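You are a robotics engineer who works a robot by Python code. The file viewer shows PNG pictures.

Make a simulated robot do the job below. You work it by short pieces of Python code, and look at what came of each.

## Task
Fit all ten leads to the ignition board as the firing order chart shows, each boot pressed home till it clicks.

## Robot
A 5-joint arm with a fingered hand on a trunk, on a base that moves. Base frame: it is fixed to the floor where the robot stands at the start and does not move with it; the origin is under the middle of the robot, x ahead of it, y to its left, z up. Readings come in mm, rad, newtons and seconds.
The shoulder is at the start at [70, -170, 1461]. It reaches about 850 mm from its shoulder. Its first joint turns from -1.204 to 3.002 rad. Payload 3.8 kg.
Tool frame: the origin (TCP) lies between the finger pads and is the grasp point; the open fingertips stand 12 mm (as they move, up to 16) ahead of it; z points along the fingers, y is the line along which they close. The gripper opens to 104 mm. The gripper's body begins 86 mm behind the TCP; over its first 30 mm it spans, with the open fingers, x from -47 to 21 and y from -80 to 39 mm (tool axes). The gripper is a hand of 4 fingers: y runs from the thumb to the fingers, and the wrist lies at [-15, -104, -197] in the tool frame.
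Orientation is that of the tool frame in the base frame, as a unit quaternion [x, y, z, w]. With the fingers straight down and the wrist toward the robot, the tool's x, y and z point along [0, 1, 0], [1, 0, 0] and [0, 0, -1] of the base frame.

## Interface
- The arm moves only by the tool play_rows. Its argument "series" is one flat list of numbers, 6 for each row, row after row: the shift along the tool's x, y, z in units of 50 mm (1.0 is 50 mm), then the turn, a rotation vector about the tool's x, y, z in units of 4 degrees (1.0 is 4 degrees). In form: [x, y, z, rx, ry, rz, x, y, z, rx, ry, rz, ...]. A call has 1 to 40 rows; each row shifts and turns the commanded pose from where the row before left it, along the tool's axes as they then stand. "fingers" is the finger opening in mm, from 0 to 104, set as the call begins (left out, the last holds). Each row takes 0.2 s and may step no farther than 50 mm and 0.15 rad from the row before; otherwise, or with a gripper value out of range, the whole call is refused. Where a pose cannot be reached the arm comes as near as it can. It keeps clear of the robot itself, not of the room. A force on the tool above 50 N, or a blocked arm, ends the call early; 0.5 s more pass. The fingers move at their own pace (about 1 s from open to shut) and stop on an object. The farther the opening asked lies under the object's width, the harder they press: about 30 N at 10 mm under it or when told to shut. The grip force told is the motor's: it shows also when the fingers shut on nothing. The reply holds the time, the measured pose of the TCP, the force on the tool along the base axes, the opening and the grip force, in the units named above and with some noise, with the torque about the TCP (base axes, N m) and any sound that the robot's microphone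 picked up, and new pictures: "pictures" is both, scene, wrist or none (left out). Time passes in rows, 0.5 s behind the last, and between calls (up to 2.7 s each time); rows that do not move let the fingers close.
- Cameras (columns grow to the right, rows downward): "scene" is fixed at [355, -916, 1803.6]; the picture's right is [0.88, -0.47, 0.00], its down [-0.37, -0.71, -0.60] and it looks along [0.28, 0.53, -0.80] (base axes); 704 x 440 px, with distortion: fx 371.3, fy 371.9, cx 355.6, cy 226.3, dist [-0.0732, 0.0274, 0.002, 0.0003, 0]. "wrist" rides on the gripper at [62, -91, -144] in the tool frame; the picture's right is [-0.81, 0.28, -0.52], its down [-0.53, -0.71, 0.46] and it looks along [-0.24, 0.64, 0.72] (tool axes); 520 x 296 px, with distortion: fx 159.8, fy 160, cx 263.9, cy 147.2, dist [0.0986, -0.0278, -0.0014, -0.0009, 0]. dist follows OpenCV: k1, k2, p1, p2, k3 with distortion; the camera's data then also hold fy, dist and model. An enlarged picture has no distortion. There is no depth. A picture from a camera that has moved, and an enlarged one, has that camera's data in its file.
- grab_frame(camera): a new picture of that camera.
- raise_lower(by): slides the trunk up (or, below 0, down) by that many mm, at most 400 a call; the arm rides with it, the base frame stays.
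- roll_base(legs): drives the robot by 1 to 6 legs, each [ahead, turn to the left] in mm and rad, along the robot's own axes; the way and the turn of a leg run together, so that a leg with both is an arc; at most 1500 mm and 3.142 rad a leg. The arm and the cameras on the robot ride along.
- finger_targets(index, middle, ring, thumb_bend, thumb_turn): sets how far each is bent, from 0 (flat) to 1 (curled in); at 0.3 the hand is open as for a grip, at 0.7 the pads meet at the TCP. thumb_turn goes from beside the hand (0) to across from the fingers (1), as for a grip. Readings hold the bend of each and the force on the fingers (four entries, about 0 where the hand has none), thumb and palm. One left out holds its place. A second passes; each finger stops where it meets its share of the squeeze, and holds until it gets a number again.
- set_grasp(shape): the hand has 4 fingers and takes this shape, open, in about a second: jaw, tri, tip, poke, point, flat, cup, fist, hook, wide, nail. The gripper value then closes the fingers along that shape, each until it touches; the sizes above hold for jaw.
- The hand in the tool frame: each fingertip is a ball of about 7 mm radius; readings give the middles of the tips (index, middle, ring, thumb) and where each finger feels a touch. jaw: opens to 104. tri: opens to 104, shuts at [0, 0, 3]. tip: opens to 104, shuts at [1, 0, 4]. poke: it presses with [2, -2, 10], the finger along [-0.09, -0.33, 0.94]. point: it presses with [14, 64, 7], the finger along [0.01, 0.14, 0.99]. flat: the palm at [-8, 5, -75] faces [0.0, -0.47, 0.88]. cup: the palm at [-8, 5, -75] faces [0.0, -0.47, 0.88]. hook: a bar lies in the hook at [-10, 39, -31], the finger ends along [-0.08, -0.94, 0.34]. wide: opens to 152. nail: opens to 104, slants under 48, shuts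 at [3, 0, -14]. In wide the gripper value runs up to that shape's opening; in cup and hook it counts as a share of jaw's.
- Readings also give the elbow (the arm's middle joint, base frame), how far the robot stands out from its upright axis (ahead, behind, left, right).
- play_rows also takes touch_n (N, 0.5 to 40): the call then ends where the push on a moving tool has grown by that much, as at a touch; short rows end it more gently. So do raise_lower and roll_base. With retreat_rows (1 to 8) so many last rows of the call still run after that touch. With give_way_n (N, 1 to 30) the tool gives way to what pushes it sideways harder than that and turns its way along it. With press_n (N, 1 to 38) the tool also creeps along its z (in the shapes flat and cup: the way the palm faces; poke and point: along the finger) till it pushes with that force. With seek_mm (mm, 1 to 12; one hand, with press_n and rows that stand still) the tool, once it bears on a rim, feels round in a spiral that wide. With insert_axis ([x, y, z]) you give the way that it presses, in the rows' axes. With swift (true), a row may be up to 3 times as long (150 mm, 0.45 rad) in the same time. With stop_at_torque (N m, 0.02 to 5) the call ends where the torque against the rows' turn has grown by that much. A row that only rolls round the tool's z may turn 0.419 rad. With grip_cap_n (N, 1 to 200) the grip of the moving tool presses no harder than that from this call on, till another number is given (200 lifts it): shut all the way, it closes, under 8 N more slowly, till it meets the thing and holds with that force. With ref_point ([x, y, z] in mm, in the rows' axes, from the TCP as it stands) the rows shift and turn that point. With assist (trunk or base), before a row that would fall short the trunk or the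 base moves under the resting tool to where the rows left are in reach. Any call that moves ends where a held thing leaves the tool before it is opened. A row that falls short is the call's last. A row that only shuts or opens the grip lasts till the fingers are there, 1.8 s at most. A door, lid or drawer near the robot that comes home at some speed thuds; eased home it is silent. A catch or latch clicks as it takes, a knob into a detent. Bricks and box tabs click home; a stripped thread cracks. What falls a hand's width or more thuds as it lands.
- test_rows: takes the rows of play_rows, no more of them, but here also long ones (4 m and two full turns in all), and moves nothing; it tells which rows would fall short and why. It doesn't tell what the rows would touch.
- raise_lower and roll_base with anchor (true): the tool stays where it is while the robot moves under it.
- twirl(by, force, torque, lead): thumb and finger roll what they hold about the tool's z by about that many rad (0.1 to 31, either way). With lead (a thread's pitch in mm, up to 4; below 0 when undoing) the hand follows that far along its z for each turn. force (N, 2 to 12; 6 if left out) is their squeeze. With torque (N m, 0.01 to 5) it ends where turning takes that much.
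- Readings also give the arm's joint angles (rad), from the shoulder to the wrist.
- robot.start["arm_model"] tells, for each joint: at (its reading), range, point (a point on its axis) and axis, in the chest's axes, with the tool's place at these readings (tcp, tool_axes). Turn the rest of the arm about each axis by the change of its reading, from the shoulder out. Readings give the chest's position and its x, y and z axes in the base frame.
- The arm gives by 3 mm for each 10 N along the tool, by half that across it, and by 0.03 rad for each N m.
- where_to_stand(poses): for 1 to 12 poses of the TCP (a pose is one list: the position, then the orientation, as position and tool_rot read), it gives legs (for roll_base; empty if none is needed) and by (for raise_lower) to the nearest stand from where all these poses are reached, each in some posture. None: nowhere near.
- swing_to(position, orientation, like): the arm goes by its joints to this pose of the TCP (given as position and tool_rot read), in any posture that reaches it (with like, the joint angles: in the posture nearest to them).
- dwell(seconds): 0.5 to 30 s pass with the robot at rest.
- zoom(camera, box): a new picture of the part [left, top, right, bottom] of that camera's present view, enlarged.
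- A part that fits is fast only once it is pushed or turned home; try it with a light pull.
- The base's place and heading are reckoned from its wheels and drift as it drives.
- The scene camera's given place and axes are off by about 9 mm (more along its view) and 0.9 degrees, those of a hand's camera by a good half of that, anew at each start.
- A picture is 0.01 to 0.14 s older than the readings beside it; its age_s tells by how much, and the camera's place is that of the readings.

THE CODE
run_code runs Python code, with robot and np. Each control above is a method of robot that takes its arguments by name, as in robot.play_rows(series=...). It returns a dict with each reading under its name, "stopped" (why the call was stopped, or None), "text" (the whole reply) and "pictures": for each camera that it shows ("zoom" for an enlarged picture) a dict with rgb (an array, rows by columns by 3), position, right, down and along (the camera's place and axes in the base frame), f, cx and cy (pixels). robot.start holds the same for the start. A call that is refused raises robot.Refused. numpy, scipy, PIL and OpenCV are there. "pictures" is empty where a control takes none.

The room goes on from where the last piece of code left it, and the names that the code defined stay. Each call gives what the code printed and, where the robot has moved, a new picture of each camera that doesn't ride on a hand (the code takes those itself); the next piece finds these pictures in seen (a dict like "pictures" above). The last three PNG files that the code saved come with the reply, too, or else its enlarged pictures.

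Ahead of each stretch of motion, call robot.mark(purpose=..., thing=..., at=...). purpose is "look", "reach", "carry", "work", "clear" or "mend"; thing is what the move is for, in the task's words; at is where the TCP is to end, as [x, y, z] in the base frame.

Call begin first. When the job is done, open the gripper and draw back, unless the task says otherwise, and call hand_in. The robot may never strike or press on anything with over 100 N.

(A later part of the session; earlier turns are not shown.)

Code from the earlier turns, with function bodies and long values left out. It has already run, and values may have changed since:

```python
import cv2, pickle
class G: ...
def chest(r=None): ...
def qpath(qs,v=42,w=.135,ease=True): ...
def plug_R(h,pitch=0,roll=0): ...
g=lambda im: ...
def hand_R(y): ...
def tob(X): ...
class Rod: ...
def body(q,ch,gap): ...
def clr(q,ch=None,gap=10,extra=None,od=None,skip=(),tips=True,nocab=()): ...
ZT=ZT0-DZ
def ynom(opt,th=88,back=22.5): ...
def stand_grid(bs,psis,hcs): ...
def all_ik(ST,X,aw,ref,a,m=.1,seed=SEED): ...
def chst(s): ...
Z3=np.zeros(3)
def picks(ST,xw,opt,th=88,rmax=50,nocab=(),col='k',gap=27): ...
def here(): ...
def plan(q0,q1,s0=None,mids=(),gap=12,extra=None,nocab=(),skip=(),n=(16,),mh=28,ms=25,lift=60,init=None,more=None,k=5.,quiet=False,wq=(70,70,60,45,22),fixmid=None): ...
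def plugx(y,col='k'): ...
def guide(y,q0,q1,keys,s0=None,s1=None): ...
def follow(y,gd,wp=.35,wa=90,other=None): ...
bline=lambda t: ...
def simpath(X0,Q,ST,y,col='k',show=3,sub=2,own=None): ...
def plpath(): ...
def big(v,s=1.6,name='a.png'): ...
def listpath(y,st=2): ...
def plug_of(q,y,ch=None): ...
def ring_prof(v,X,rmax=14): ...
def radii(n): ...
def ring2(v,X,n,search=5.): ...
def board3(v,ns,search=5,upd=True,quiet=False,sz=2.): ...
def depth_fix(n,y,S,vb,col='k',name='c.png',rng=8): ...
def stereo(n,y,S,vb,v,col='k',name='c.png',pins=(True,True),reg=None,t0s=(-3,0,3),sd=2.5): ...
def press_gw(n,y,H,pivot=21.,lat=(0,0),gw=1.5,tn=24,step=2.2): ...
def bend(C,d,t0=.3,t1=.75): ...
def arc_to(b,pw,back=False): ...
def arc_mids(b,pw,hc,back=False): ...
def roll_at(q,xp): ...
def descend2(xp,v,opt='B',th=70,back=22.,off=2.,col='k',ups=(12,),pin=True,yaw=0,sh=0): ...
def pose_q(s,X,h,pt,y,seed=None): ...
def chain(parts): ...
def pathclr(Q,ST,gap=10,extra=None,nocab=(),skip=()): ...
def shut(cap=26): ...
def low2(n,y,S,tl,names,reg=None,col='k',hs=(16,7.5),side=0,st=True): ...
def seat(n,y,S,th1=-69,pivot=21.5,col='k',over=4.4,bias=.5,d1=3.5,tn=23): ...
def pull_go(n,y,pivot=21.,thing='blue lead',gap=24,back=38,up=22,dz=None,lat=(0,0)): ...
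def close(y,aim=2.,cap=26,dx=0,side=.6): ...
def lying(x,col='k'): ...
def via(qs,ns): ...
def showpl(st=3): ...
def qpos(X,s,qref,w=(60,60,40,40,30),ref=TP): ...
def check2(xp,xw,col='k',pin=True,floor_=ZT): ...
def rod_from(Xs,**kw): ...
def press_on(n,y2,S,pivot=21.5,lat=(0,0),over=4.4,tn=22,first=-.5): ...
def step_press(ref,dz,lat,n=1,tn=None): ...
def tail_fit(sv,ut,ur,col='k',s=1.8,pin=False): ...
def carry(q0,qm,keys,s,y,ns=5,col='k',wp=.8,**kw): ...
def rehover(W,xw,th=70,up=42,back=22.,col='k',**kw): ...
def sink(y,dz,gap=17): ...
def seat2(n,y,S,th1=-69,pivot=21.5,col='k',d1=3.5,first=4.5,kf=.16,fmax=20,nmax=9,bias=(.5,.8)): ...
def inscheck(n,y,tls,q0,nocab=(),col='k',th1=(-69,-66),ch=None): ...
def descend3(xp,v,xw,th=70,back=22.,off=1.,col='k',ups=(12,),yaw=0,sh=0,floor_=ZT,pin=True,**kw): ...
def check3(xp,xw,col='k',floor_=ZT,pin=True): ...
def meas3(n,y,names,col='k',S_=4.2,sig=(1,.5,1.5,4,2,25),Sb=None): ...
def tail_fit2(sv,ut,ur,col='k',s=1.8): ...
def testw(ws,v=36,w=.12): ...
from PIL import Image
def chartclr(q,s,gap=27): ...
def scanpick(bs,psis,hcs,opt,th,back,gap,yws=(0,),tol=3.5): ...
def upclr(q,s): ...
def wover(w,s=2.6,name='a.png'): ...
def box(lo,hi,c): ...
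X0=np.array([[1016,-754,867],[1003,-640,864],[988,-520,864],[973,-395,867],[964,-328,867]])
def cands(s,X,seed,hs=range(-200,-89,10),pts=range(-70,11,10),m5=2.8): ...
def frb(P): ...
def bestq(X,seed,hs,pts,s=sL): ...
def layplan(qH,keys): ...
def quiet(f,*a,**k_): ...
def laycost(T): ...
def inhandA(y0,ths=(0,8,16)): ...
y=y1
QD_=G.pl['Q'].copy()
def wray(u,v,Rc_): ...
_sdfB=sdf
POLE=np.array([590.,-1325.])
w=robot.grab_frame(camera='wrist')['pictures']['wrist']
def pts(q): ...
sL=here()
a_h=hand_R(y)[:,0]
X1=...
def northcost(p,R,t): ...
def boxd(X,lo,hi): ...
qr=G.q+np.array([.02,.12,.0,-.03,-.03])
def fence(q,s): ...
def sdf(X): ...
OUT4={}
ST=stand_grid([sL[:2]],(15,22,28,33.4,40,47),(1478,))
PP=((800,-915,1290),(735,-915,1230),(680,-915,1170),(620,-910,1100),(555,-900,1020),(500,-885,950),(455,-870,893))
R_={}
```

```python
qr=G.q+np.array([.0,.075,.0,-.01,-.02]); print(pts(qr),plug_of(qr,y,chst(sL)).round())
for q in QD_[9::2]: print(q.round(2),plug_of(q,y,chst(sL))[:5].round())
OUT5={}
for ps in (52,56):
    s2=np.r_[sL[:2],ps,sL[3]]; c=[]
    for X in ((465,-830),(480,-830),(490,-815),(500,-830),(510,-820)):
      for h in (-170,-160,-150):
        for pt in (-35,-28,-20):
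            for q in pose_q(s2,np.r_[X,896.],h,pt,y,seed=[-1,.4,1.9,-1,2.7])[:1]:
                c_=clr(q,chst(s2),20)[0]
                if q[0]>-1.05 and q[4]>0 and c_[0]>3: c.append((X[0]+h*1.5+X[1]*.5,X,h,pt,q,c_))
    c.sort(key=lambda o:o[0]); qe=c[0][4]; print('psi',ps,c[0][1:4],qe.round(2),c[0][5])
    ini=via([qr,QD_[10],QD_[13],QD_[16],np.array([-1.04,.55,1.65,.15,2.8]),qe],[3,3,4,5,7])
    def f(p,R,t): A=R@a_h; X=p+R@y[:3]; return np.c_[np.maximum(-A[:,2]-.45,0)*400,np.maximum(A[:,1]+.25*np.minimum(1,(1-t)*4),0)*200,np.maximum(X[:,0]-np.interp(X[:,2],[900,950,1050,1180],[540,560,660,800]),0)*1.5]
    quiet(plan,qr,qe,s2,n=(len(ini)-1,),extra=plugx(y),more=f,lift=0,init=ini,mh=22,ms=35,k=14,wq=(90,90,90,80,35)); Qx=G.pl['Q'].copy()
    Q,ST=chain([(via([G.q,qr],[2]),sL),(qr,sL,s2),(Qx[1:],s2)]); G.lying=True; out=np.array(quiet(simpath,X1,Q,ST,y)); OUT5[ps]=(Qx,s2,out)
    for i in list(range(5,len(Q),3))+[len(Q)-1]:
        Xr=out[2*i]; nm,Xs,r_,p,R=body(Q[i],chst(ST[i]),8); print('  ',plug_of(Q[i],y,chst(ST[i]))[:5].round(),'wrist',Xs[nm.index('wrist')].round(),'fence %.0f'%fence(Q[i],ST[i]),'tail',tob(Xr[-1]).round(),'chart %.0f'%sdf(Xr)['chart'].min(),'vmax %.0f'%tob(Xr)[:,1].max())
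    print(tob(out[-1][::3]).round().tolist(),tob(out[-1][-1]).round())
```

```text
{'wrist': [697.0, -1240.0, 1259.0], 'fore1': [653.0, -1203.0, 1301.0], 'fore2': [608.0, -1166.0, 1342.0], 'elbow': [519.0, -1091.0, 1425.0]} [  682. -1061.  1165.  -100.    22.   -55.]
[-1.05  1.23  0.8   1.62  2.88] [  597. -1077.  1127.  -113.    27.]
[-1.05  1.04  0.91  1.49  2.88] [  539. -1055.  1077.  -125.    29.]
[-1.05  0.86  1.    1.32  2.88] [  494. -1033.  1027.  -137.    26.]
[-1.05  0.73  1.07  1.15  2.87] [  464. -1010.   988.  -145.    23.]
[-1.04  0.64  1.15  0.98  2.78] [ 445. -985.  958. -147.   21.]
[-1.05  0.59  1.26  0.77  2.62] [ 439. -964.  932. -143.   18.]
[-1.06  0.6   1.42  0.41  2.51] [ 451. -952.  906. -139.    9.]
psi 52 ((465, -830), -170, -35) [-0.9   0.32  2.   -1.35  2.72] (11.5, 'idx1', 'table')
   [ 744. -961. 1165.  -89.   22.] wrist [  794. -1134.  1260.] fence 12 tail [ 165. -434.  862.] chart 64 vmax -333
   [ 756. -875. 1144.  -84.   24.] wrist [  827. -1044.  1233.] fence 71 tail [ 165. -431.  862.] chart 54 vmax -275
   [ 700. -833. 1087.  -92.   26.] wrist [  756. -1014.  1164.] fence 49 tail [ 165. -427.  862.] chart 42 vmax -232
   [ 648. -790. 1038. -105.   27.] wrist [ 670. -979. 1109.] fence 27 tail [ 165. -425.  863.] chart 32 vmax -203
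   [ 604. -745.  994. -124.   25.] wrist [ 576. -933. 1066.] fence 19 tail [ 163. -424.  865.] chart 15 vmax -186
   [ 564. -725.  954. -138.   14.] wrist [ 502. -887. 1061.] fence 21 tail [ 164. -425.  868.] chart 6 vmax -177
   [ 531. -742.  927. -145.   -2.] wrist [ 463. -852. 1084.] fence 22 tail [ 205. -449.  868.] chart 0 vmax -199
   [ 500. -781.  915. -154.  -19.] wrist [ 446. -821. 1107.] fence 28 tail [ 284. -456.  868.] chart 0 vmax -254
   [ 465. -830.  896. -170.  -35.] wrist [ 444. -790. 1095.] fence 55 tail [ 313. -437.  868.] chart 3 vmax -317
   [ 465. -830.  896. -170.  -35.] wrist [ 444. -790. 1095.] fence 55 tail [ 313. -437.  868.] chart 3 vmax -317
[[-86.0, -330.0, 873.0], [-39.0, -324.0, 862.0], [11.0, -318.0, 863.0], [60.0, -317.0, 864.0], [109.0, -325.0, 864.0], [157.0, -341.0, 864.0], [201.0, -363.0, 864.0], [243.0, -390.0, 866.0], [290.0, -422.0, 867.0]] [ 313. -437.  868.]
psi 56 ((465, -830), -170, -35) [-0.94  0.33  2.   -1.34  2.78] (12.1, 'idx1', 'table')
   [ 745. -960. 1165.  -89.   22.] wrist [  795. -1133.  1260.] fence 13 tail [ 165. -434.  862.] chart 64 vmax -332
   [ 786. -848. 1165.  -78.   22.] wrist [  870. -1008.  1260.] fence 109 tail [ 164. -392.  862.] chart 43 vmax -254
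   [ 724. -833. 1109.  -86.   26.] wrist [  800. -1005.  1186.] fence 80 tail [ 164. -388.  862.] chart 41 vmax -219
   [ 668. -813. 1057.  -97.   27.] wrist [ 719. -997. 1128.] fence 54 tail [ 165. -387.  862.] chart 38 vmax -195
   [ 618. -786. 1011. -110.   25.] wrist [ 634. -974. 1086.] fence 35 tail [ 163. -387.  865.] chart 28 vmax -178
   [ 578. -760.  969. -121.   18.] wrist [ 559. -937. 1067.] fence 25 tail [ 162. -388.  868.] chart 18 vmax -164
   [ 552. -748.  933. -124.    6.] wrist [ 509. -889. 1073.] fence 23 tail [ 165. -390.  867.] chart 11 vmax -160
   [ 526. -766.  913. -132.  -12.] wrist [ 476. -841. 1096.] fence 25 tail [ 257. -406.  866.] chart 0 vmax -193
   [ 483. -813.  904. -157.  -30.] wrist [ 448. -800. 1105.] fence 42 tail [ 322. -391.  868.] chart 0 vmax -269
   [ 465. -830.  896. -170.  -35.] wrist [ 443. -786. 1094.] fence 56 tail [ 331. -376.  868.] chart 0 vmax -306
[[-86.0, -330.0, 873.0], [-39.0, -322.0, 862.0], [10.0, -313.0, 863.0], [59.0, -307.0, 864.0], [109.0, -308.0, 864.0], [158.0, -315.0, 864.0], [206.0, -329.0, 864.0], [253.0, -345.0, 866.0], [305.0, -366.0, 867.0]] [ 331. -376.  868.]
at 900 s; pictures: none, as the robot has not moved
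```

```python
OBS=np.array([[600,-1185,1230.],[555,-1153,1280],[513,-1119,1327],[470,-1090,1340]])   # places the blocked forearm may have touched
for ps in (52,55):
    s2=np.r_[sL[:2],ps,sL[3]]; qe=pose_q(s2,plug_of(QD_[-1],y,chst(s2))[:3]*[1,1,0]+[0,0,893],plug_of(QD_[-1],y,chst(s2))[3],-4,y,seed=QD_[-1]); qe=qe[0] if qe else QD_[-1]
    Qx=np.vstack([via([qr,QD_[9]],[3]),QD_[10:-1],qe]); Q,ST=chain([(via([G.q,qr],[2]),sL),(qr,sL,s2),(Qx[1:],s2)]); G.lying=True; out=np.array(quiet(simpath,X1,Q,ST,y)); OUT5[ps]=(Qx,s2,out); print('psi',ps,qe.round(2),clr(qe,chst(s2),20,skip=('south',))[0])
    for i in list(range(3,len(Q),2))+[len(Q)-1]:
        Xr=out[2*i]; nm,Xs,r_,p,R=body(Q[i],chst(ST[i]),8); print('  ',plug_of(Q[i],y,chst(ST[i]))[:5].round(),'wrist',Xs[nm.index('wrist')].round(),'obs',(np.linalg.norm(Xs[:,None]-OBS,axis=-1)-r_[:,None]).min(0).round(),'fence %.0f'%fence(Q[i],ST[i]),'tail',tob(Xr[-1]).round(),'chart %.0f'%sdf(Xr)['chart'].min(),'vmax %.0f'%tob(Xr)[:,1].max())
    print(tob(out[-1][::3]).round().tolist(),tob(out[-1][-1]).round())
```

```text
psi 52 [-1.05  0.64  1.52  0.15  2.52] (-0.2, 'ring3', 'table')
   [  705. -1029.  1165.   -97.    22.] wrist [  732. -1207.  1260.] obs [66. 50. 42. 43.] fence -57 tail [ 165. -434.  861.] chart 73 vmax -375
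   [ 744. -961. 1165.  -89.   22.] wrist [  794. -1134.  1260.] obs [125. 113.  86.  90.] fence 12 tail [ 165. -434.  862.] chart 64 vmax -333
   [ 774. -889. 1165.  -82.   22.] wrist [  846. -1054.  1260.] obs [194. 174. 142. 145.] fence 79 tail [ 165. -433.  862.] chart 58 vmax -293
   [ 725. -918. 1138.  -90.   25.] wrist [  791. -1094.  1218.] obs [133. 124.  97. 100.] fence 38 tail [ 165. -431.  862.] chart 57 vmax -296
   [ 668. -930. 1103. -100.   28.] wrist [  718. -1117.  1167.] obs [74. 63. 49. 47.] fence -3 tail [ 165. -431.  861.] chart 55 vmax -292
   [ 610. -927. 1051. -113.   28.] wrist [  627. -1121.  1111.] obs [ 57.  34.  15. -10.] fence -48 tail [ 166. -431.  861.] chart 49 vmax -279
   [ 568. -917. 1006. -123.   25.] wrist [  555. -1109.  1074.] obs [ 93.  66.  25. -21.] fence -36 tail [ 167. -432.  862.] chart 42 vmax -268
   [ 537. -902.  972. -128.   22.] wrist [  504. -1087.  1050.] obs [135. 101.  51.   3.] fence -14 tail [ 170. -433.  865.] chart 39 vmax -259
   [ 518. -883.  945. -127.   20.] wrist [  474. -1060.  1037.] obs [166. 126.  72.  23.] fence 8 tail [ 175. -435.  867.] chart 36 vmax -249
   [ 514. -866.  919. -121.   14.] wrist [  469. -1025.  1038.] obs [181. 132.  77.  29.] fence 7 tail [ 215. -442.  869.] chart 14 vmax -249
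   [ 540. -851.  895. -121.    1.] wrist [ 491. -972. 1052.] obs [183. 120.  63.  15.] fence 6 tail [ 278. -447.  868.] chart 0 vmax -254
   [ 540. -851.  895. -121.    1.] wrist [ 491. -972. 1052.] obs [183. 120.  63.  15.] fence 6 tail [ 278. -447.  868.] chart 0 vmax -254
[[-23.0, -330.0, 896.0], [11.0, -293.0, 893.0], [51.0, -266.0, 884.0], [98.0, -254.0, 873.0], [146.0, -263.0, 866.0], [188.0, -289.0, 863.0], [220.0, -327.0, 864.0], [243.0, -371.0, 865.0], [267.0, -422.0, 867.0]] [ 278. -447.  868.]
psi 55 [-1.05  0.64  1.52  0.15  2.52] (-0.2, 'ring3', 'table')
   [  704. -1030.  1165.   -97.    22.] wrist [  731. -1208.  1260.] obs [65. 49. 41. 42.] fence -58 tail [ 165. -434.  861.] chart 73 vmax -376
   [ 742. -964. 1165.  -90.   22.] wrist [  791. -1138.  1260.] obs [122. 110.  83.  87.] fence 8 tail [ 165. -434.  862.] chart 64 vmax -335
   [ 772. -895. 1165.  -82.   22.] wrist [  843. -1060.  1260.] obs [188. 169. 137. 141.] fence 74 tail [ 165. -433.  862.] chart 58 vmax -296
   [ 760. -875. 1151.  -83.   24.] wrist [  838. -1042.  1238.] obs [192. 174. 143. 146.] fence 87 tail [ 165. -403.  862.] chart 47 vmax -266
   [ 711. -905. 1127.  -91.   27.] wrist [  781. -1082.  1199.] obs [132. 125.  99. 101.] fence 44 tail [ 165. -403.  862.] chart 47 vmax -272
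   [ 649. -906. 1077. -103.   29.] wrist [  693. -1096.  1136.] obs [79. 66. 46. 39.] fence 1 tail [ 165. -402.  861.] chart 44 vmax -258
   [ 599. -902. 1027. -115.   26.] wrist [  610. -1096.  1090.] obs [79. 57. 24. -4.] fence -23 tail [ 166. -403.  861.] chart 40 vmax -246
   [ 562. -892.  988. -123.   23.] wrist [  547. -1082.  1060.] obs [113.  82.  36.  -8.] fence -9 tail [ 167. -404.  863.] chart 38 vmax -237
   [ 536. -875.  958. -126.   21.] wrist [  506. -1059.  1042.] obs [148. 110.  56.   9.] fence 14 tail [ 171. -405.  866.] chart 36 vmax -227
   [ 522. -858.  932. -121.   18.] wrist [  486. -1029.  1036.] obs [171. 123.  68.  20.] fence 18 tail [ 187. -409.  868.] chart 26 vmax -220
   [ 529. -842.  906. -117.    9.] wrist [ 490. -987. 1043.] obs [182. 121.  65.  17.] fence 16 tail [ 253. -416.  868.] chart 0 vmax -228
   [ 548. -833.  895. -118.    1.] wrist [ 505. -956. 1052.] obs [179. 113.  56.   9.] fence 17 tail [ 289. -417.  868.] chart 0 vmax -230
[[-14.0, -312.0, 896.0], [17.0, -274.0, 893.0], [56.0, -244.0, 884.0], [102.0, -230.0, 873.0], [151.0, -237.0, 866.0], [193.0, -261.0, 863.0], [227.0, -298.0, 864.0], [252.0, -341.0, 865.0], [277.0, -392.0, 867.0]] [ 289. -417.  868.]
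at 900 s; pictures: none, as the robot has not moved
```

```python
ps=53.5; s2=np.r_[sL[:2],ps,sL[3]]; s3=np.r_[sL[:2],41.,sL[3]]
qe=pose_q(s2,(478,-828,895),-168,-32,y,seed=[-1,.4,1.9,-1,2.7])[0]; print(qe.round(2),clr(qe,chst(s2),20)[0],plug_of(qe,y,chst(s3)).round(),fence(qe,s3))
q17=QD_[16]; gd=guide(y,q17,qe,[((515,-835,925),-140,-5)],s2,s2)
quiet(plan,q17,qe,s2,n=(12,),extra=plugx(y),more=follow(y,gd,wp=1.5,wa=40),lift=0,init=via([q17,qe],[12]),mh=14,ms=35,k=14,wq=(90,90,90,80,35)); Ql=G.pl['Q'].copy(); print(G.pl['hard'])
Qx=np.vstack([via([qr,QD_[9]],[3]),QD_[10:16],Ql]); Q,ST=chain([(via([G.q,qr],[2]),sL),(qr,sL,s2),(Qx[1:],s2),(qe,s2,s3)])
for mu in (.6,.9):
    Rod.solve.__defaults__=(None,mu,True,400,None); G.lying=True; out=np.array(quiet(simpath,X1,Q,ST,y)); print('mu',mu)
    for i in list(range(9,len(Q),3))+[len(Q)-1]:
        Xr=out[2*i]; nm,Xs,r_,p,R=body(Q[i],chst(ST[i]),8); print('  ',plug_of(Q[i],y,chst(ST[i]))[:5].round(),'low %.0f'%((Xs[:,2]-r_).min()-ZT),'obs',(np.linalg.norm(Xs[:,None]-OBS,axis=-1)-r_[:,None]).min(0).round(),'fence %.0f'%fence(Q[i],ST[i]),'tail',tob(Xr[-1]).round(),'chart %.0f'%sdf(Xr)['chart'].min(),'vmax %.0f'%tob(Xr)[:,1].max())
    print(tob(out[-1][::3]).round()[:,:2].tolist(),tob(out[-1][-1]).round())
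Rod.solve.__defaults__=(None,.6,True,400,None); print(len(qpath(list(Qx[1:]),v=36,w=.14)))
```

```text
[-0.93  0.36  1.99 -1.26  2.78] (9.8, 'idx1', 'table') [ 442. -884.  895.  180.  -32.  -25.] 27.73541961221747
8.078420321528323
mu 0.6
   [ 755. -890. 1151.  -84.   24.] low 245 obs [177. 163. 131. 134.] fence 76 tail [ 165. -425.  862.] chart 54 vmax -283
   [ 674. -918. 1103.  -98.   28.] low 190 obs [88. 78. 60. 58.] fence 9 tail [ 165. -424.  861.] chart 52 vmax -282
   [ 593. -913. 1027. -117.   26.] low 112 obs [ 75.  51.  19. -14.] fence -33 tail [ 166. -424.  862.] chart 43 vmax -264
   [ 542. -893.  972. -127.   22.] low 61 obs [133.  98.  48.   1.] fence -6 tail [ 170. -426.  865.] chart 37 vmax -250
   [ 530. -856.  947. -133.   18.] low 37 obs [169. 123.  68.  21.] fence 14 tail [ 176. -431.  868.] chart 26 vmax -236
   [ 522. -824.  913. -125.   10.] low 13 obs [195. 131.  76.  28.] fence 13 tail [ 230. -447.  868.] chart 0 vmax -234
   [ 510. -813.  897. -125.  -15.] low 10 obs [205. 141.  86.  38.] fence 13 tail [ 243. -446.  868.] chart 0 vmax -234
   [ 478. -828.  895. -168.  -32.] low 12 obs [252. 196. 152. 108.] fence 49 tail [ 313. -422.  868.] chart 0 vmax -293
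   [ 452. -871.  895. -177.  -32.] low 12 obs [287. 231. 187. 142.] fence 32 tail [ 324. -393.  868.] chart 3 vmax -358
   [ 442. -884.  895.  180.  -32.] low 12 obs [300. 245. 201. 156.] fence 28 tail [ 315. -386.  868.] chart 8 vmax -372
[[-115.0, -387.0], [-67.0, -385.0], [-17.0, -378.0], [32.0, -374.0], [82.0, -372.0], [132.0, -372.0], [181.0, -375.0], [231.0, -379.0], [287.0, -384.0]] [ 315. -386.  868.]
mu 0.9
   [ 755. -890. 1151.  -84.   24.] low 245 obs [177. 163. 131. 134.] fence 76 tail [ 161. -435.  862.] chart 59 vmax -288
   [ 674. -918. 1103.  -98.   28.] low 190 obs [88. 78. 60. 58.] fence 9 tail [ 161. -434.  862.] chart 56 vmax -286
   [ 593. -913. 1027. -117.   26.] low 112 obs [ 75.  51.  19. -14.] fence -33 tail [ 162. -434.  862.] chart 46 vmax -269
   [ 542. -893.  972. -127.   22.] low 61 obs [133.  98.  48.   1.] fence -6 tail [ 163. -435.  865.] chart 40 vmax -254
   [ 530. -856.  947. -133.   18.] low 37 obs [169. 123.  68.  21.] fence 14 tail [ 162. -436.  867.] chart 33 vmax -237
   [ 522. -824.  913. -125.   10.] low 13 obs [195. 131.  76.  28.] fence 13 tail [ 164. -438.  868.] chart 29 vmax -216
   [ 510. -813.  897. -125.  -15.] low 10 obs [205. 141.  86.  38.] fence 13 tail [ 168. -439.  867.] chart 28 vmax -215
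   [ 478. -828.  895. -168.  -32.] low 12 obs [252. 196. 152. 108.] fence 49 tail [ 250. -441.  868.] chart 0 vmax -265
   [ 452. -871.  895. -177.  -32.] low 12 obs [287. 231. 187. 142.] fence 32 tail [ 291. -423.  868.] chart 0 vmax -322
   [ 442. -884.  895.  180.  -32.] low 12 obs [300. 245. 201. 156.] fence 28 tail [ 298. -413.  868.] chart 5 vmax -345
[[-115.0, -387.0], [-68.0, -379.0], [-21.0, -362.0], [27.0, -350.0], [77.0, -345.0], [126.0, -349.0], [175.0, -361.0], [221.0, -379.0], [273.0, -402.0]] [ 298. -413.  868.]
23
at 900 s; pictures: none, as the robot has not moved
```

```python
import inspect
print(here(),G.q.round(2))
for s_ in ([203.86,-693.7,53.5,1475.8],[203.86,-693.7,56,1475.8]):
    s_=np.array(s_); print('psi',s_[2])
    for q in Qx[::2]:
        nm,X,r_,p,R=body(q,chst(s_),20)
        d=(np.linalg.norm(X[:,None]-OBS,axis=-1).min(1)-r_); 
        print(q.round(2),plug_of(q,y,chst(s_))[:5].round(),'obs %.0f %s'%(d.min(),nm[d.argmin()]),'fence %.0f'%fence(q,s_),clr(q,chst(s_),10,od=Z3))
nm,X,r_,p,R=body(G.q,chest(),20); print(list(zip(nm[-6:],X[-6:].round(),r_[-6:])))
print(G.last['text'])
```

```text
[ 203.86 -693.7    33.34 1475.8 ] [-1.    1.35  0.76  1.59  2.88]
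psi 53.5
[-1.    1.43  0.76  1.58  2.86] [ 779. -874. 1165.  -80.   22.] obs 153 elbow fence 90 ((89.9, 'elbow', 'south'), (243.1, 'idx1', '8'))
[-1.04  1.3   0.79  1.6   2.88] [ 730. -904. 1138.  -88.   25.] obs 109 elbow fence 54 ((54.0, 'fore2', 'south'), (246.3, 'idx1', '8'))
[-1.05  1.14  0.86  1.56  2.88] [ 674. -918. 1103.  -98.   28.] obs 58 elbow fence 9 ((8.7, 'fore2', 'south'), (244.9, 'idx2', '8'))
[-1.05  0.95  0.96  1.41  2.88] [ 616. -916. 1051. -111.   28.] obs 1 elbow fence -37 ((-36.7, 'wrist', 'south'), (248.8, 'idx1', '8'))
[-1.05  0.79  1.04  1.23  2.88] [ 574. -908. 1006. -121.   25.] obs -17 elbow fence -27 ((-26.6, 'wrist', 'south'), (246.5, 'idx1', '4'))
[-1.04  0.68  1.11  1.07  2.84] [ 542. -893.  972. -127.   22.] obs 1 elbow fence -6 ((-6.2, 'wrist', 'south'), (226.9, 'idx1', '4'))
[-1.03  0.63  1.2   0.93  2.88] [ 534. -867.  955. -132.   19.] obs 15 elbow fence 14 ((13.6, 'elbow', 'south'), (204.0, 'idx0', '4'))
[-1.04  0.59  1.31  0.73  2.83] [ 526. -846.  937. -133.   16.] obs 25 elbow fence 14 ((13.8, 'elbow', 'south'), (180.3, 'th1', '4'))
[-1.05  0.58  1.47  0.39  2.62] [ 522. -824.  913. -125.   10.] obs 28 elbow fence 13 ((12.9, 'elbow', 'south'), (154.3, 'th1', '4'))
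[-1.06  0.57  1.74 -0.19  2.4 ] [ 519. -810.  897. -119.   -6.] obs 29 elbow fence 12 ((8.4, 'idx2', 'table'), (137.7, 'th1', '4'))
[-1.04  0.49  1.95 -0.79  2.51] [ 497. -821.  900. -136.  -23.] obs 55 elbow fence 18 ((12.8, 'idx2', 'table'), (139.7, 'th1', '2'))
[-0.93  0.36  1.99 -1.26  2.78] [ 478. -828.  895. -168.  -32.] obs 108 elbow fence 49 ((11.5, 'idx1', 'table'), (124.1, 'wrist', '4'))
psi 56.0
[-1.    1.43  0.76  1.58  2.86] [ 786. -848. 1165.  -78.   22.] obs 173 elbow fence 109 ((99.6, 'idx3', 'chart'), (225.0, 'idx1', '8'))
[-1.04  1.3   0.79  1.6   2.88] [ 739. -881. 1138.  -86.   25.] obs 129 elbow fence 80 ((80.1, 'fore3', 'south'), (226.3, 'idx1', '8'))
[-1.05  1.14  0.86  1.56  2.88] [ 683. -897. 1103.  -96.   28.] obs 78 elbow fence 31 ((30.8, 'fore2', 'south'), (223.9, 'idx2', '8'))
[-1.05  0.95  0.96  1.41  2.88] [ 625. -898. 1051. -109.   28.] obs 20 elbow fence -14 ((-13.6, 'wrist', 'south'), (228.4, 'idx2', '8'))
[-1.05  0.79  1.04  1.23  2.88] [ 583. -891. 1006. -119.   25.] obs -6 elbow fence -10 ((-10.5, 'wrist', 'south'), (232.6, 'idx1', '4'))
[-1.04  0.68  1.11  1.07  2.84] [ 551. -878.  972. -124.   22.] obs 1 elbow fence 8 ((7.7, 'wrist', 'south'), (212.7, 'idx1', '4'))
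[-1.03  0.63  1.2   0.93  2.88] [ 541. -853.  955. -130.   19.] obs 13 elbow fence 23 ((22.9, 'elbow', 'south'), (189.9, 'idx0', '4'))
[-1.04  0.59  1.31  0.73  2.83] [ 532. -832.  937. -130.   16.] obs 21 elbow fence 23 ((22.6, 'elbow', 'south'), (166.4, 'th1', '4'))
[-1.05  0.58  1.47  0.39  2.62] [ 528. -810.  913. -123.   10.] obs 23 elbow fence 21 ((13.0, 'ring3', 'table'), (140.5, 'th1', '4'))
[-1.06  0.57  1.74 -0.19  2.4 ] [ 523. -796.  897. -117.   -6.] obs 23 elbow fence 20 ((8.4, 'idx2', 'table'), (124.7, 'th1', '4'))
[-1.04  0.49  1.95 -0.79  2.51] [ 503. -808.  900. -134.  -23.] obs 48 elbow fence 26 ((12.8, 'idx2', 'table'), (127.0, 'cam', '4'))
[-0.93  0.36  1.99 -1.26  2.78] [ 484. -816.  895. -166.  -32.] obs 102 elbow fence 55 ((11.5, 'idx1', 'table'), (112.8, 'wrist', '4'))
[('cam', array([  700., -1191.,  1284.]), np.float64(19.0)), ('stalk', array([  689., -1213.,  1266.]), np.float64(12.0)), ('fore1', array([  624., -1225.,  1281.]), np.float64(46.0)), ('fore2', array([  583., -1186.,  1324.]), np.float64(55.0)), ('fore3', array([  542., -1147.,  1368.]), np.float64(55.0)), ('elbow', array([  500., -1109.,  1411.]), np.float64(72.0))]
time_s: 899.9
position: [659.2, -1055.6, 1152.3]
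tool_rot: [-0.612, -0.417, -0.102, 0.664]
wrist_force: [0.1, 0.5, -1.3]
moment: [-0.05, 0.01, 0.0]
finger_gap: 6.1
finger_force: 24.2
shape: nail
bend: [0.75, 1.0, 1.0, 0.5, 1.0]
finger forces: [23.8, 0.0, 0.1, 0.0, 23.7, 0.1]
fingertips: [[3.7, 9.3, -13.3], [-9.3, -2.0, -58.2], [-24.8, -4.0, -65.2], [2.8, -13.5, -14.8]]
touch: [[0.3, 5.1, -8.6], -, -, [-0.1, -9.9, -8.4]]
joint angles: [-1.004, 1.353, 0.0, 0.766, 0.0, 1.588, 2.885]
elbow: [502.2, -1107.8, 1410.6]
joints allow a turn about the tool's z of: [0.0, 0.0]
the forearm leant on something, up to 36 N
trunk travel left (down, up): [-928.0, 12.0]
robot x, y, heading: [205.4, -702.8, 0.58]
stands out: [272.0, 272.0, 309.0, 780.0]
chest position: [205.3, -703.6, 1475.8]
chest axes: [[0.8353, 0.5498, -0.0005], [-0.5498, 0.8353, 0.0005], [0.0007, -0.0002, 1.0]]
stops so far: 2
stopped in row 3: the arm was blocked (forearm on something outside); the commanded pose is now the measured one
at 900 s; pictures: none, as the robot has not moved
```

```python
big(w,3,'a.png')
```

```text
at 900 s; pictures: a.png
```

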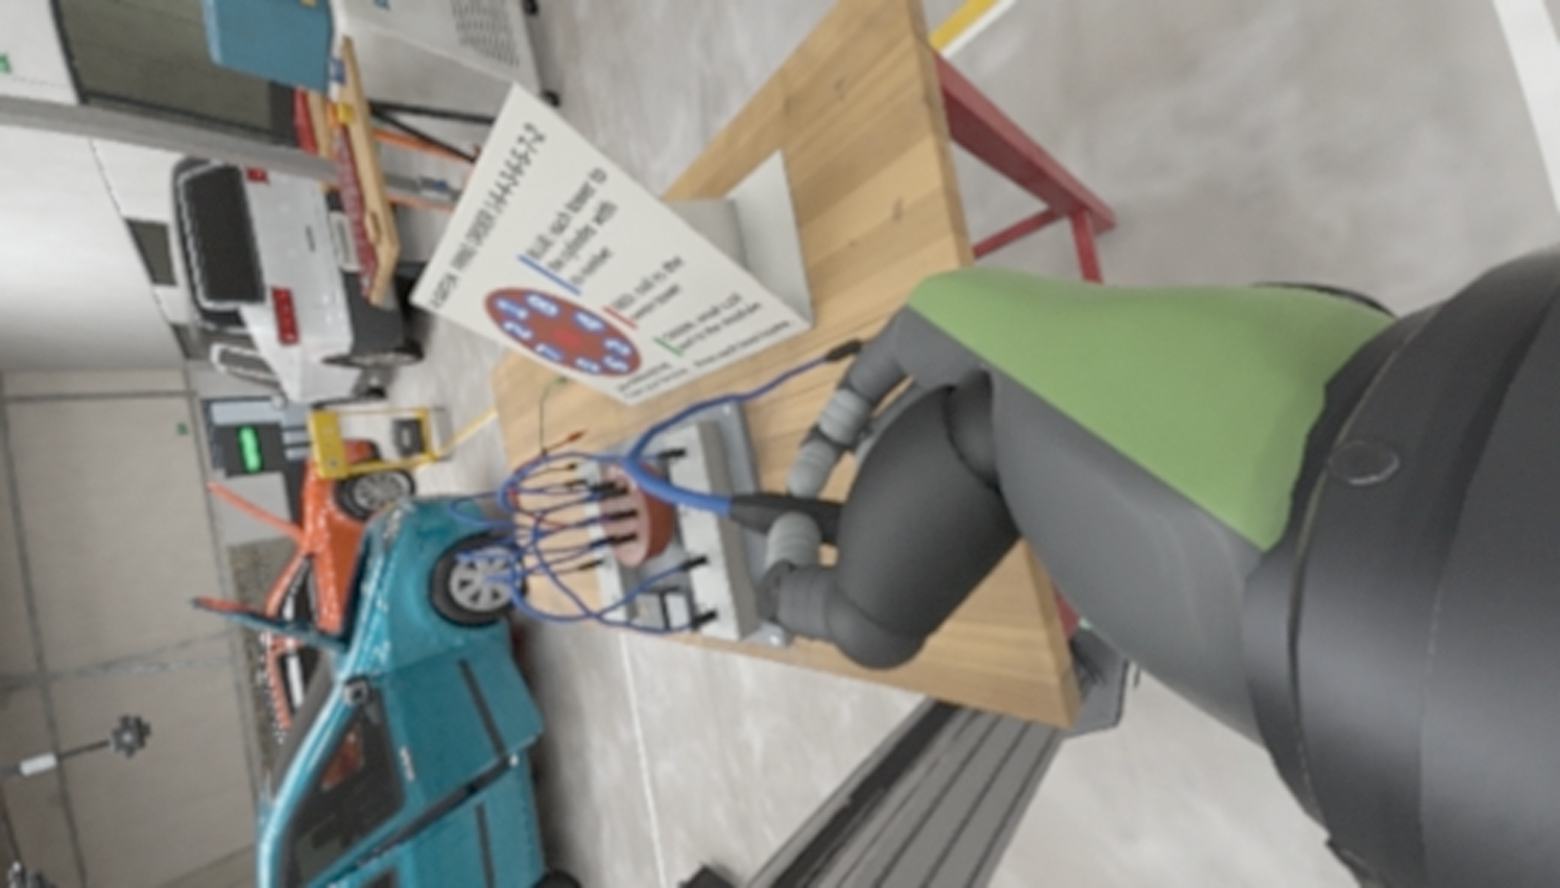

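```python
def wray(w,u,v):
    x,y_=cv2.undistortPoints(np.array([[[u,v]]],float),np.array([[159.8,0,263.9],[0,160,147.2],[0,0,1]]),np.array([0.0986,-0.0278,-0.0014,-0.0009,0]))[0,0]
    d=np.array(w['right'])*x+np.array(w['down'])*y_+np.array(w['along']); return np.array(w['position'],float),d/np.linalg.norm(d)
for u,v in [(1270,283),(1300,283),(1330,287),(1360,297),(1392,315),(1275,800),(1300,860),(1075,725),(970,262),(1110,222)]:
    o,d=wray(w,u/3-.33,v/3-.33); print((u,v),(o+d*(0-o[2])/d[2]).round(),(o+d*(860-o[2])/d[2]).round())
im=cv2.resize(g(w['rgb'])[60:140,390:500],None,fx=10,fy=10,interpolation=cv2.INTER_CUBIC); Image.fromarray(im).save('a.png')
for nme in ['ws','qs','Q','Qa','Qb','q1','qa','qb']:
    if nme in globals():
        try: print(nme,np.round(globals()[nme],2).tolist()[:6])
        except Exception as e: pass
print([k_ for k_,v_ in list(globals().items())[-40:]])
```

```text
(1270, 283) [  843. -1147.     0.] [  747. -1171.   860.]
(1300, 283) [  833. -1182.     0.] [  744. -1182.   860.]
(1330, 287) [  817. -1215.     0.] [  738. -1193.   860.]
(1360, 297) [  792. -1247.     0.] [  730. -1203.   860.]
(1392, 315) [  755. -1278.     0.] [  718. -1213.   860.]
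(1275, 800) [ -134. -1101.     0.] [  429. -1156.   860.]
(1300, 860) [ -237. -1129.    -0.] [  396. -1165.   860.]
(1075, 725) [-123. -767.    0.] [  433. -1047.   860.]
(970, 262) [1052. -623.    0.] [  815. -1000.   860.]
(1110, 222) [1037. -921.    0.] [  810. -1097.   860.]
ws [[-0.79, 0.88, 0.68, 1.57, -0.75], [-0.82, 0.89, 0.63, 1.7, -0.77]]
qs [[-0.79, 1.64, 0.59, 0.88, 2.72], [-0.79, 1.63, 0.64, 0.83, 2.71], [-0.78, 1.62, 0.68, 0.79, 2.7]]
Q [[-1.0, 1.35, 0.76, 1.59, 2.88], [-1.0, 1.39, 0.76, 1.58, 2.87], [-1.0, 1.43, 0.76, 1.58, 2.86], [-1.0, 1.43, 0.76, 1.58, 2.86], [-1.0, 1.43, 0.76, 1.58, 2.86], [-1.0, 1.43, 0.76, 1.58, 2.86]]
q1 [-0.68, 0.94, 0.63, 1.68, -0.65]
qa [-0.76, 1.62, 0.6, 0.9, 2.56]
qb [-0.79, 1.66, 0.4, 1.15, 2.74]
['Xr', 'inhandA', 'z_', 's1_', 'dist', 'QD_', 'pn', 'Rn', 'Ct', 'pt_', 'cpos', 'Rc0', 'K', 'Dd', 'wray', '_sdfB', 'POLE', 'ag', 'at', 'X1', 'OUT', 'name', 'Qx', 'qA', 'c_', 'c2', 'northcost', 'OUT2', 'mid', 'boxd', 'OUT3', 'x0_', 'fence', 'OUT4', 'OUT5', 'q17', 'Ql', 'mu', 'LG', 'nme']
at 900 s; pictures: a.png
```

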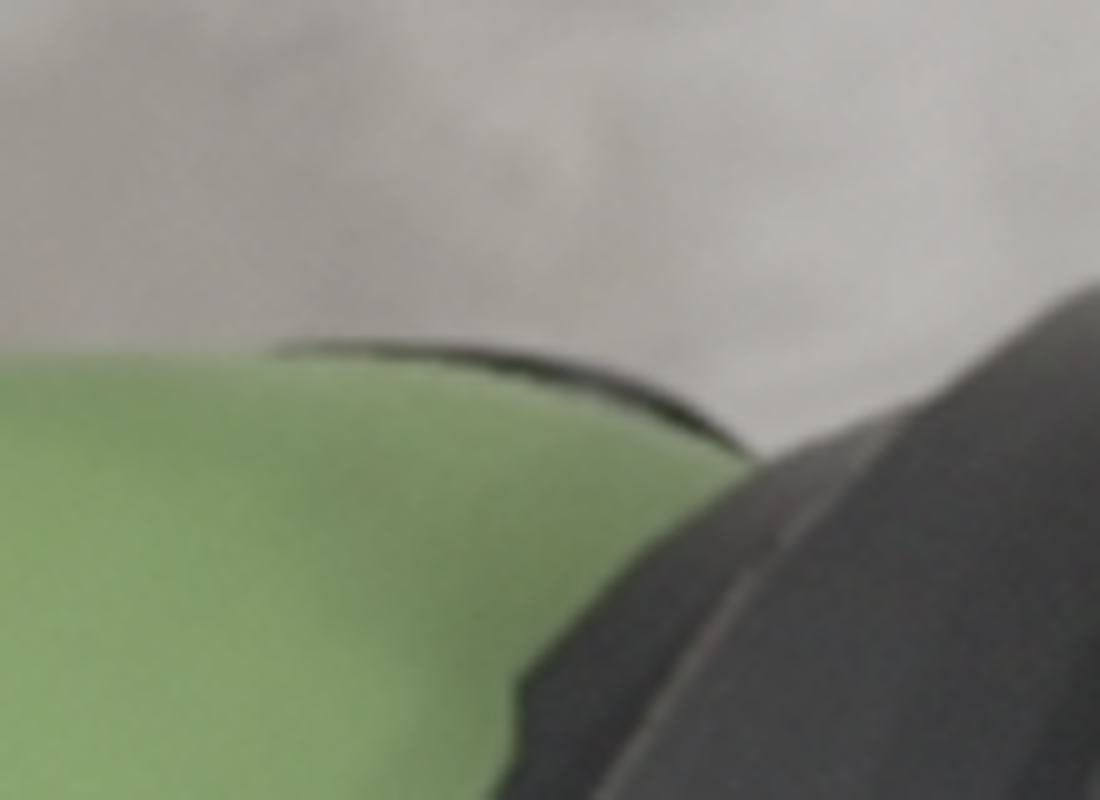

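```python
print(POLE)
PH=np.array([[425,-1150],[452,-1160],[490,-1196],[530,-1234],[570,-1272]])
def poleclr(q,s):
    nm,X,r_,p,R=body(q,chst(s),20); d=np.linalg.norm(X[:,None,:2]-PH,axis=-1).min(1)-r_-20; return d.min(),nm[d.argmin()]
for ps in (53.5,56,58):
    s_=np.r_[s2[:2],ps,s2[3]]; print(ps,[int(poleclr(q,s_)[0]) for q in Qx])
for ps in (50,47,44,41): print(ps,poleclr(Qx[-1],np.r_[s2[:2],ps,s2[3]]))
print(X0.round()[[0,-1]] if 'X0' in globals() else None, X1.round()[[0,-1]])
def runsim(ps,pe,X_):
    s0=here(); Q_=[G.q,qr]; S_=[s0,s0]
    for a in np.linspace(s0[2],ps,7)[1:]: Q_.append(qr); S_.append(np.r_[s0[:2],a,s0[3]])
    for q in Qx[1:]: Q_.append(q); S_.append(np.r_[s0[:2],ps,s0[3]])
    n1=len(Q_)
    for a in np.linspace(ps,pe,6)[1:]: Q_.append(Qx[-1]); S_.append(np.r_[s0[:2],a,s0[3]])
    out=quiet(simpath,X_,np.array(Q_),np.array(S_),y)
    for i in [2,14,22,30,38,46,2*n1-2]+list(range(2*n1,len(out),2)):
        X=out[i]; t=X[-1]-X[-3]; print('   ',i,'tail uv',tob(X[-1]).round(),'h %.0f p %.0f'%(np.degrees(np.arctan2(t[1],t[0])),np.degrees(np.arcsin(-t[2]/np.linalg.norm(t)))),'min v %.0f'%tob(X)[:,1].min(),'chart %.0f'%sdf(X)['chart'].min())
    return out
```

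```text
[  590. -1325.]
53.5 [181, 161, 141, 121, 96, 71, 50, 38, 27, 22, 21, 22, 24, 25, 27, 27, 27, 26, 26, 31, 42, 60, 83]
56 [203, 183, 163, 142, 116, 91, 69, 54, 43, 35, 32, 32, 32, 33, 33, 33, 32, 31, 31, 34, 43, 60, 82]
58 [220, 200, 180, 159, 133, 107, 84, 67, 56, 47, 42, 41, 41, 40, 40, 39, 38, 37, 37, 39, 46, 61, 83]
50 (np.float64(87.35816670669081), 'elbow')
47 (np.float64(93.55446285510925), 'elbow')
44 (np.float64(101.92077029548594), 'elbow')
41 (np.float64(112.16921766068918), 'elbow')
[[1016 -754  867]
 [ 964 -328  867]] [[  667. -1034.  1167.]
 [  761.  -908.   863.]]
at 900 s; pictures: none, as the robot has not moved
```

```python
for ps,pe in ((56,44),(58,44)):
    print(ps,pe); o_=runsim(ps,pe,X1)
```

```text
56 44
    2 tail uv [ 164. -435.  861.] h -51 p 69 min v -552 chart 75
    14 tail uv [ 164. -392.  862.] h -85 p 42 min v -392 chart 44
    22 tail uv [ 164. -390.  861.] h -79 p 30 min v -391 chart 42
    30 tail uv [ 166. -391.  862.] h -80 p 9 min v -391 chart 39
    38 tail uv [ 169. -394.  867.] h -85 p -0 min v -394 chart 33
    46 tail uv [ 244. -415.  869.] h -66 p -3 min v -415 chart 0
    58 tail uv [ 324. -392.  868.] h -32 p -1 min v -392 chart 0
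    60 tail uv [ 331. -386.  868.] h -24 p -1 min v -386 chart 0
    62 tail uv [ 335. -378.  868.] h -16 p -1 min v -378 chart 0
    64 tail uv [ 338. -369.  868.] h -6 p -1 min v -369 chart 0
    66 tail uv [ 333. -362.  868.] h 0 p -1 min v -362 chart 0
    68 tail uv [ 326. -356.  868.] h 4 p -1 min v -373 chart 0
58 44
    2 tail uv [ 164. -435.  861.] h -51 p 69 min v -552 chart 75
    14 tail uv [ 163. -371.  862.] h -85 p 42 min v -371 chart 38
    22 tail uv [ 164. -369.  861.] h -79 p 30 min v -375 chart 37
    30 tail uv [ 165. -370.  862.] h -80 p 9 min v -370 chart 36
    38 tail uv [ 167. -373.  867.] h -86 p -0 min v -373 chart 32
    46 tail uv [ 249. -396.  869.] h -67 p -3 min v -396 chart 0
    58 tail uv [ 333. -367.  868.] h -29 p -1 min v -367 chart 0
    60 tail uv [ 340. -360.  868.] h -20 p -1 min v -360 chart 0
    62 tail uv [ 344. -351.  868.] h -11 p -1 min v -351 chart 0
    64 tail uv [ 343. -341.  868.] h -1 p -1 min v -347 chart 0
    66 tail uv [ 335. -334.  868.] h 5 p -1 min v -361 chart 0
    68 tail uv [ 324. -329.  868.] h 9 p -1 min v -373 chart 0
at 900 s; pictures: none, as the robot has not moved
```

```python
import time
def scanpick(uvh,ts=(-450,-380,-320,-250,-180,-110),psis=np.arange(-30,91,6),hcs=(1120,1160,1200,1240,1280,1320,1360,1400,1440,1480),ths=(70,),rmax=30,extra=[(204,-694)],show=4,z=ZT+7.2,p=0):
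    X=frb(np.array([uvh[0],uvh[1],z])); xw=np.r_[X,uvh[2],p,0]; ST=stand_grid([bline(t) for t in ts]+list(extra),psis,hcs); res=[]
    for th in ths:
        for s,L_ in zip(ST,picks(ST,xw,'B',th,rmax)):
            for a in L_:
                if a['hard'][0]>-3 and a['soft'][0]>5: res.append((abs(a['roll']),s,a,th))
    res.sort(key=lambda r:r[0]); print(uvh,X.round(),'n',len(res))
    seen_=set()
    for ro,s,a,th in res:
        k_=tuple(s[:2].round())
        if k_ in seen_: continue
        seen_.add(k_); print('    ',s.round(),'roll',a['roll'],a['q'].round(2),a['hard'],a['soft'])
        if len(seen_)>=show: break
    return res
t0=time.time()
for uvh in [(167,-365,-85),(230,-390,-66),(280,-400,-35),(290,-420,-10),(290,-420,10)]:
    scanpick(uvh); print(time.time()-t0)
```

```text
Traceback (most recent call last):
  File "code604", line 18, in <module>
    scanpick(uvh); print(time.time()-t0)
    ~~~~~~~~^^^^^
  File "code604", line 3, in scanpick
    X=frb(np.array([uvh[0],uvh[1],z])); xw=np.r_[X,uvh[2],p,0]; ST=stand_grid([bline(t) for t in ts]+list(extra),psis,hcs); res=[]
                                           ~~~~~^^^^^^^^^^^^^^
ValueError: all the input arrays must have same number of dimensions, but the array at index 0 has 2 dimension(s) and the array at index 1 has 1 dimension(s)
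at 900 s; pictures: none, as the robot has not moved
```

```python
def scanpick(uvh,ts=(-450,-380,-320,-250,-180,-110),psis=np.arange(-30,91,6),hcs=(1120,1160,1200,1240,1280,1320,1360,1400,1440,1480),ths=(70,),rmax=30,extra=[(204,-694)],show=4,z=ZT+7.2,p=0):
    X=frb(np.array([[uvh[0],uvh[1],z]]))[0]; xw=np.r_[X,uvh[2],p,0]; ST=stand_grid([bline(t) for t in ts]+list(extra),psis,hcs); res=[]
    for th in ths:
        for s,L_ in zip(ST,picks(ST,xw,'B',th,rmax)):
            for a in L_:
                if a['hard'][0]>-3 and a['soft'][0]>5: res.append((abs(a['roll']),s,a,th))
    res.sort(key=lambda r:r[0]); print(uvh,X.round(),'n',len(res))
    seen_=set()
    for ro,s,a,th in res:
        k_=tuple(s[:2].round())
        if k_ in seen_: continue
        seen_.add(k_); print('    ',s.round(),'roll',a['roll'],a['q'].round(2),a['hard'],a['soft'])
        if len(seen_)>=show: break
    return res
t0=time.time()
for uvh in [(167,-365,-85),(230,-390,-66),(280,-400,-35),(290,-420,-10),(290,-420,10)]:
    scanpick(uvh); print(time.time()-t0)
```

```text
(167, -365, -85) [ 753. -827.  867.] n 0
1.501741886138916
(230, -390, -66) [ 819. -844.  867.] n 0
2.9994657039642334
(280, -400, -35) [ 870. -848.  867.] n 0
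4.7579216957092285
(290, -420, -10) [ 882. -866.  867.] n 0
6.724463224411011
(290, -420, 10) [ 882. -866.  867.] n 104
     [ 161. -736.   54. 1440.] roll 0 [ 0.02  0.7   0.92 -1.16  2.36] (-0.1, 'th2', 'chart') (112.9, 'wrist', '8')
     [ 145. -607.   36. 1360.] roll 0 [ 0.19  0.73  1.05 -1.21  2.01] (0.2, 'th2', 'chart') (109.7, 'fore1', '8')
     [ 136. -538.   24. 1240.] roll 0 [ 0.42  0.72  1.21 -1.41  1.7 ] (0.1, 'th2', 'chart') (94.4, 'elbow', '2')
     [ 127. -469.   18. 1160.] roll 0 [ 0.65  0.73  1.12 -1.44  1.47] (-0.0, 'th2', 'chart') (43.3, 'elbow', '2')
8.904345512390137
at 900 s; pictures: none, as the robot has not moved
```

```python
def fb(u,v,z): return frb(np.array([[u,v,z]]))[0]
for uvh in [(200,-420,-10),(200,-420,10),(220,-420,0),(220,-420,15),(240,-420,0),(240,-420,15),(240,-460,0),(260,-440,15),(200,-390,0),(200,-390,20)]:
    scanpick(uvh,ts=(-320,),extra=[],show=1)
for ps in (22,28,34,40):
    s_=np.r_[s2[:2],ps,s2[3]]
    for uv in ((-180,-430),(-180,-480)):
        o=[]
        for h in (150,165,180,195,210):
            for pt in (-30,-15,0):
                L_=pose_q(s_,fb(*uv,892),h,pt,y,seed=Qx[-1])
                if L_ and np.abs(L_[0]-Qx[-1]).max()<1.5: o.append((h,pt,L_[0].round(2).tolist(),int(clr(L_[0],chst(s_),22,od=Z3)[0][0]),int(poleclr(L_[0],s_)[0])))
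        print(ps,uv,len(o)); [print('     ',a) for a in o[:6]]
```

```text
(200, -420, -10) [ 793. -878.  867.] n 14
     [ 145. -607.   30. 1280.] roll 0 [ 0.12  0.72  1.56 -1.82  2.25] (1.7, 'idx1', 'table') (72.3, 'wrist', '8')
(200, -420, 10) [ 793. -878.  867.] n 23
     [ 145. -607.   36. 1400.] roll 0 [-0.14  0.73  1.33 -1.24  2.23] (2.0, 'th1', 'table') (103.6, 'wrist', '8')
(220, -420, 0) [ 813. -875.  867.] n 18
     [ 145. -607.   42. 1440.] roll 0 [-0.03  0.7   1.01 -1.19  2.37] (2.0, 'idx1', 'table') (84.6, 'wrist', '8')
(220, -420, 15) [ 813. -875.  867.] n 25
     [ 145. -607.   24. 1280.] roll -1 [ 0.12  0.68  1.59 -1.5   1.83] (1.6, 'idx1', 'table') (114.2, 'wrist', '8')
(240, -420, 0) [ 832. -873.  867.] n 18
     [ 145. -607.   30. 1280.] roll -1 [ 0.17  0.72  1.46 -1.65  2.08] (-0.5, 'th1', 'chart') (89.4, 'wrist', '8')
(240, -420, 15) [ 832. -873.  867.] n 27
     [ 145. -607.   36. 1400.] roll 0 [-0.02  0.72  1.17 -1.11  2.08] (2.0, 'idx1', 'table') (111.4, 'wrist', '8')
(240, -460, 0) [ 837. -912.  867.] n 20
     [ 145. -607.   24. 1200.] roll 0 [ 0.33  0.74  1.53 -1.78  1.89] (1.6, 'idx1', 'table') (128.4, 'wrist', '8')
(260, -440, 15) [ 855. -890.  867.] n 25
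     [ 145. -607.   48. 1480.] roll 0 [ 0.12  0.72  0.39 -0.58  2.15] (1.7, 'idx1', 'table') (121.6, 'fore1', '8')
(200, -390, 0) [ 789. -848.  867.] n 17
     [ 145. -607.   36. 1360.] roll 0 [-0.07  0.71  1.46 -1.54  2.31] (2.0, 'idx1', 'table') (55.1, 'wrist', '8')
(200, -390, 20) [ 789. -848.  867.] n 29
     [ 145. -607.   36. 1400.] roll 0 [-0.19  0.73  1.4  -1.16  2.13] (1.6, 'idx1', 'table') (99.9, 'wrist', '8')
22 (-180, -430) 10
      (150, -30, [-0.75, 0.33, 1.96, -1.44, 2.87], 8, 138)
      (165, -30, [-0.81, 0.36, 1.97, -1.3, 2.7], 6, 132)
      (180, -30, [-0.85, 0.39, 1.97, -1.18, 2.49], 5, 131)
      (180, -15, [-0.99, 0.45, 1.88, -0.62, 2.78], -3, 125)
      (195, -30, [-0.88, 0.42, 1.97, -1.08, 2.27], 4, 125)
      (195, -15, [-0.99, 0.47, 1.88, -0.6, 2.5], -8, 117)
22 (-180, -480) 10
      (150, -30, [-0.74, 0.42, 1.89, -1.49, 2.82], 12, 86)
      (165, -30, [-0.82, 0.46, 1.92, -1.3, 2.69], 6, 84)
      (180, -30, [-0.88, 0.5, 1.92, -1.14, 2.53], -7, 84)
      (180, -15, [-1.03, 0.58, 1.82, -0.55, 2.88], -34, 76)
      (195, -30, [-0.92, 0.54, 1.91, -1.01, 2.34], -18, 78)
      (195, -15, [-1.03, 0.61, 1.8, -0.51, 2.62], -40, 68)
28 (-180, -430) 4
      (165, -30, [-0.88, 0.38, 1.97, -1.28, 2.81], 7, 133)
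      (180, -30, [-0.92, 0.41, 1.96, -1.14, 2.63], 5, 131)
      (195, -30, [-0.96, 0.45, 1.96, -1.02, 2.42], 0, 125)
      (210, -30, [-0.98, 0.47, 1.95, -0.93, 2.2], -8, 122)
28 (-180, -480) 5
      (150, -30, [-0.79, 0.43, 1.88, -1.51, 2.9], 15, 85)
      (165, -30, [-0.89, 0.48, 1.91, -1.28, 2.81], -1, 83)
      (180, -30, [-0.96, 0.52, 1.91, -1.1, 2.67], -17, 84)
      (195, -30, [-1.01, 0.56, 1.9, -0.95, 2.49], -29, 78)
      (210, -30, [-1.04, 0.6, 1.88, -0.82, 2.29], -37, 75)
34 (-180, -430) 2
      (180, -30, [-1.0, 0.43, 1.95, -1.09, 2.76], 0, 124)
      (195, -30, [-1.03, 0.46, 1.94, -0.96, 2.56], -9, 117)
34 (-180, -480) 1
      (180, -30, [-1.04, 0.53, 1.89, -1.04, 2.8], -22, 84)
40 (-180, -430) 0
40 (-180, -480) 0
at 900 s; pictures: none, as the robot has not moved
```

```python
def runsim2(ps,kk,pe,X_,qf=None,show=True):
    s0=here(); Q_=[G.q,qr]; S_=[s0,s0]; mkS=lambda a:np.r_[s0[:2],a,s0[3]]
    for a in np.linspace(s0[2],ps,7)[1:]: Q_.append(qr); S_.append(mkS(a))
    for q in Qx[1:kk+1]: Q_.append(q); S_.append(mkS(ps))
    n1=len(Q_)
    for a in np.linspace(ps,pe,9)[1:]: Q_.append(Qx[kk]); S_.append(mkS(a))
    n2=len(Q_)
    if qf is not None:
        for q in np.linspace(Qx[kk],qf,6)[1:]: Q_.append(q); S_.append(mkS(pe))
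    pc=min(poleclr(q,s)[0] for q,s in zip(Q_[8:],S_[8:])); hc_=min(clr(q,chst(s),10,od=Z3,skip=('south',))[0] for q,s in zip(Q_[8:],S_[8:]))
    out=quiet(simpath,X_,np.array(Q_),np.array(S_),y); print(ps,kk,pe,'pole %.0f'%pc,hc_,'plug',tob(plug_of(Q_[-1],y,chst(S_[-1]))[:3]).round(),plug_of(Q_[-1],y,chst(S_[-1]))[3:5].round(),'chart min %.0f'%min(sdf(X)['chart'].min() for X in out))
    for i in [2*n1-2,n1+n2-2,2*n2-2,len(out)-1]:
        X=out[i]; t=X[-1]-X[-3]; print('   ',i,'tail uv',tob(X[-1]).round(),'h %.0f p %.0f'%(np.degrees(np.arctan2(t[1],t[0])),np.degrees(np.arcsin(-t[2]/np.linalg.norm(t)))),'v range %.0f %.0f'%(tob(X)[:,1].min(),tob(X)[:,1].max()),'chart %.0f'%sdf(X)['chart'].min())
    return out
for ps,kk,pe in ((55,22,30),(55,22,26),(55,20,30),(55,19,30),(55,21,28)):
    o_=runsim2(ps,kk,pe,X1,qf=None if kk==22 else Qx[-1])
```

```text
55 22 30 pole 28 (8.4, 'idx2', 'table') plug [-194. -418.  895.] [168. -32.] chart min 0
    58 tail uv [ 319. -405.  868.] h -33 p -1 v range -405 -281 chart 0
    66 tail uv [ 320. -369.  868.] h 4 p -1 v range -380 -360 chart 0
    74 tail uv [ 261. -359.  868.] h 19 p -1 v range -434 -359 chart 0
    74 tail uv [ 261. -359.  868.] h 19 p -1 v range -434 -359 chart 0
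55 22 26 pole 28 (8.4, 'idx2', 'table') plug [-212. -429.  895.] [164. -32.] chart min 0
    58 tail uv [ 319. -405.  868.] h -33 p -1 v range -405 -281 chart 0
    66 tail uv [ 313. -366.  868.] h 7 p -1 v range -390 -365 chart 0
    74 tail uv [ 239. -362.  868.] h 22 p -1 v range -448 -362 chart 0
    74 tail uv [ 239. -362.  868.] h 22 p -1 v range -448 -362 chart 0
55 20 30 pole 28 (8.4, 'idx2', 'table') plug [-194. -418.  895.] [168. -32.] chart min 0
    54 tail uv [ 270. -424.  868.] h -56 p -1 v range -424 -238 chart 0
    62 tail uv [ 308. -400.  868.] h -24 p -1 v range -400 -305 chart 0
    70 tail uv [ 288. -364.  868.] h 9 p -1 v range -414 -364 chart 0
    80 tail uv [ 260. -356.  868.] h 19 p -1 v range -434 -356 chart 0
55 19 30 pole 28 (3.2, 'idx2', 'table') plug [-194. -418.  895.] [168. -32.] chart min 0
    52 tail uv [ 252. -427.  867.] h -63 p -1 v range -427 -221 chart 0
    60 tail uv [ 298. -407.  868.] h -34 p -1 v range -407 -283 chart 0
    68 tail uv [ 300. -369.  868.] h 3 p -1 v range -406 -359 chart 0
    78 tail uv [ 260. -357.  868.] h 20 p -1 v range -434 -357 chart 0
55 21 28 pole 28 (8.4, 'idx2', 'table') plug [-203. -424.  895.] [166. -32.] chart min 0
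    56 tail uv [ 295. -415.  868.] h -45 p -1 v range -415 -257 chart 0
    64 tail uv [ 321. -379.  868.] h -4 p -1 v range -379 -345 chart 0
    72 tail uv [ 264. -359.  868.] h 16 p -1 v range -430 -359 chart 0
    82 tail uv [ 249. -357.  868.] h 20 p -1 v range -441 -357 chart 0
at 900 s; pictures: none, as the robot has not moved
```

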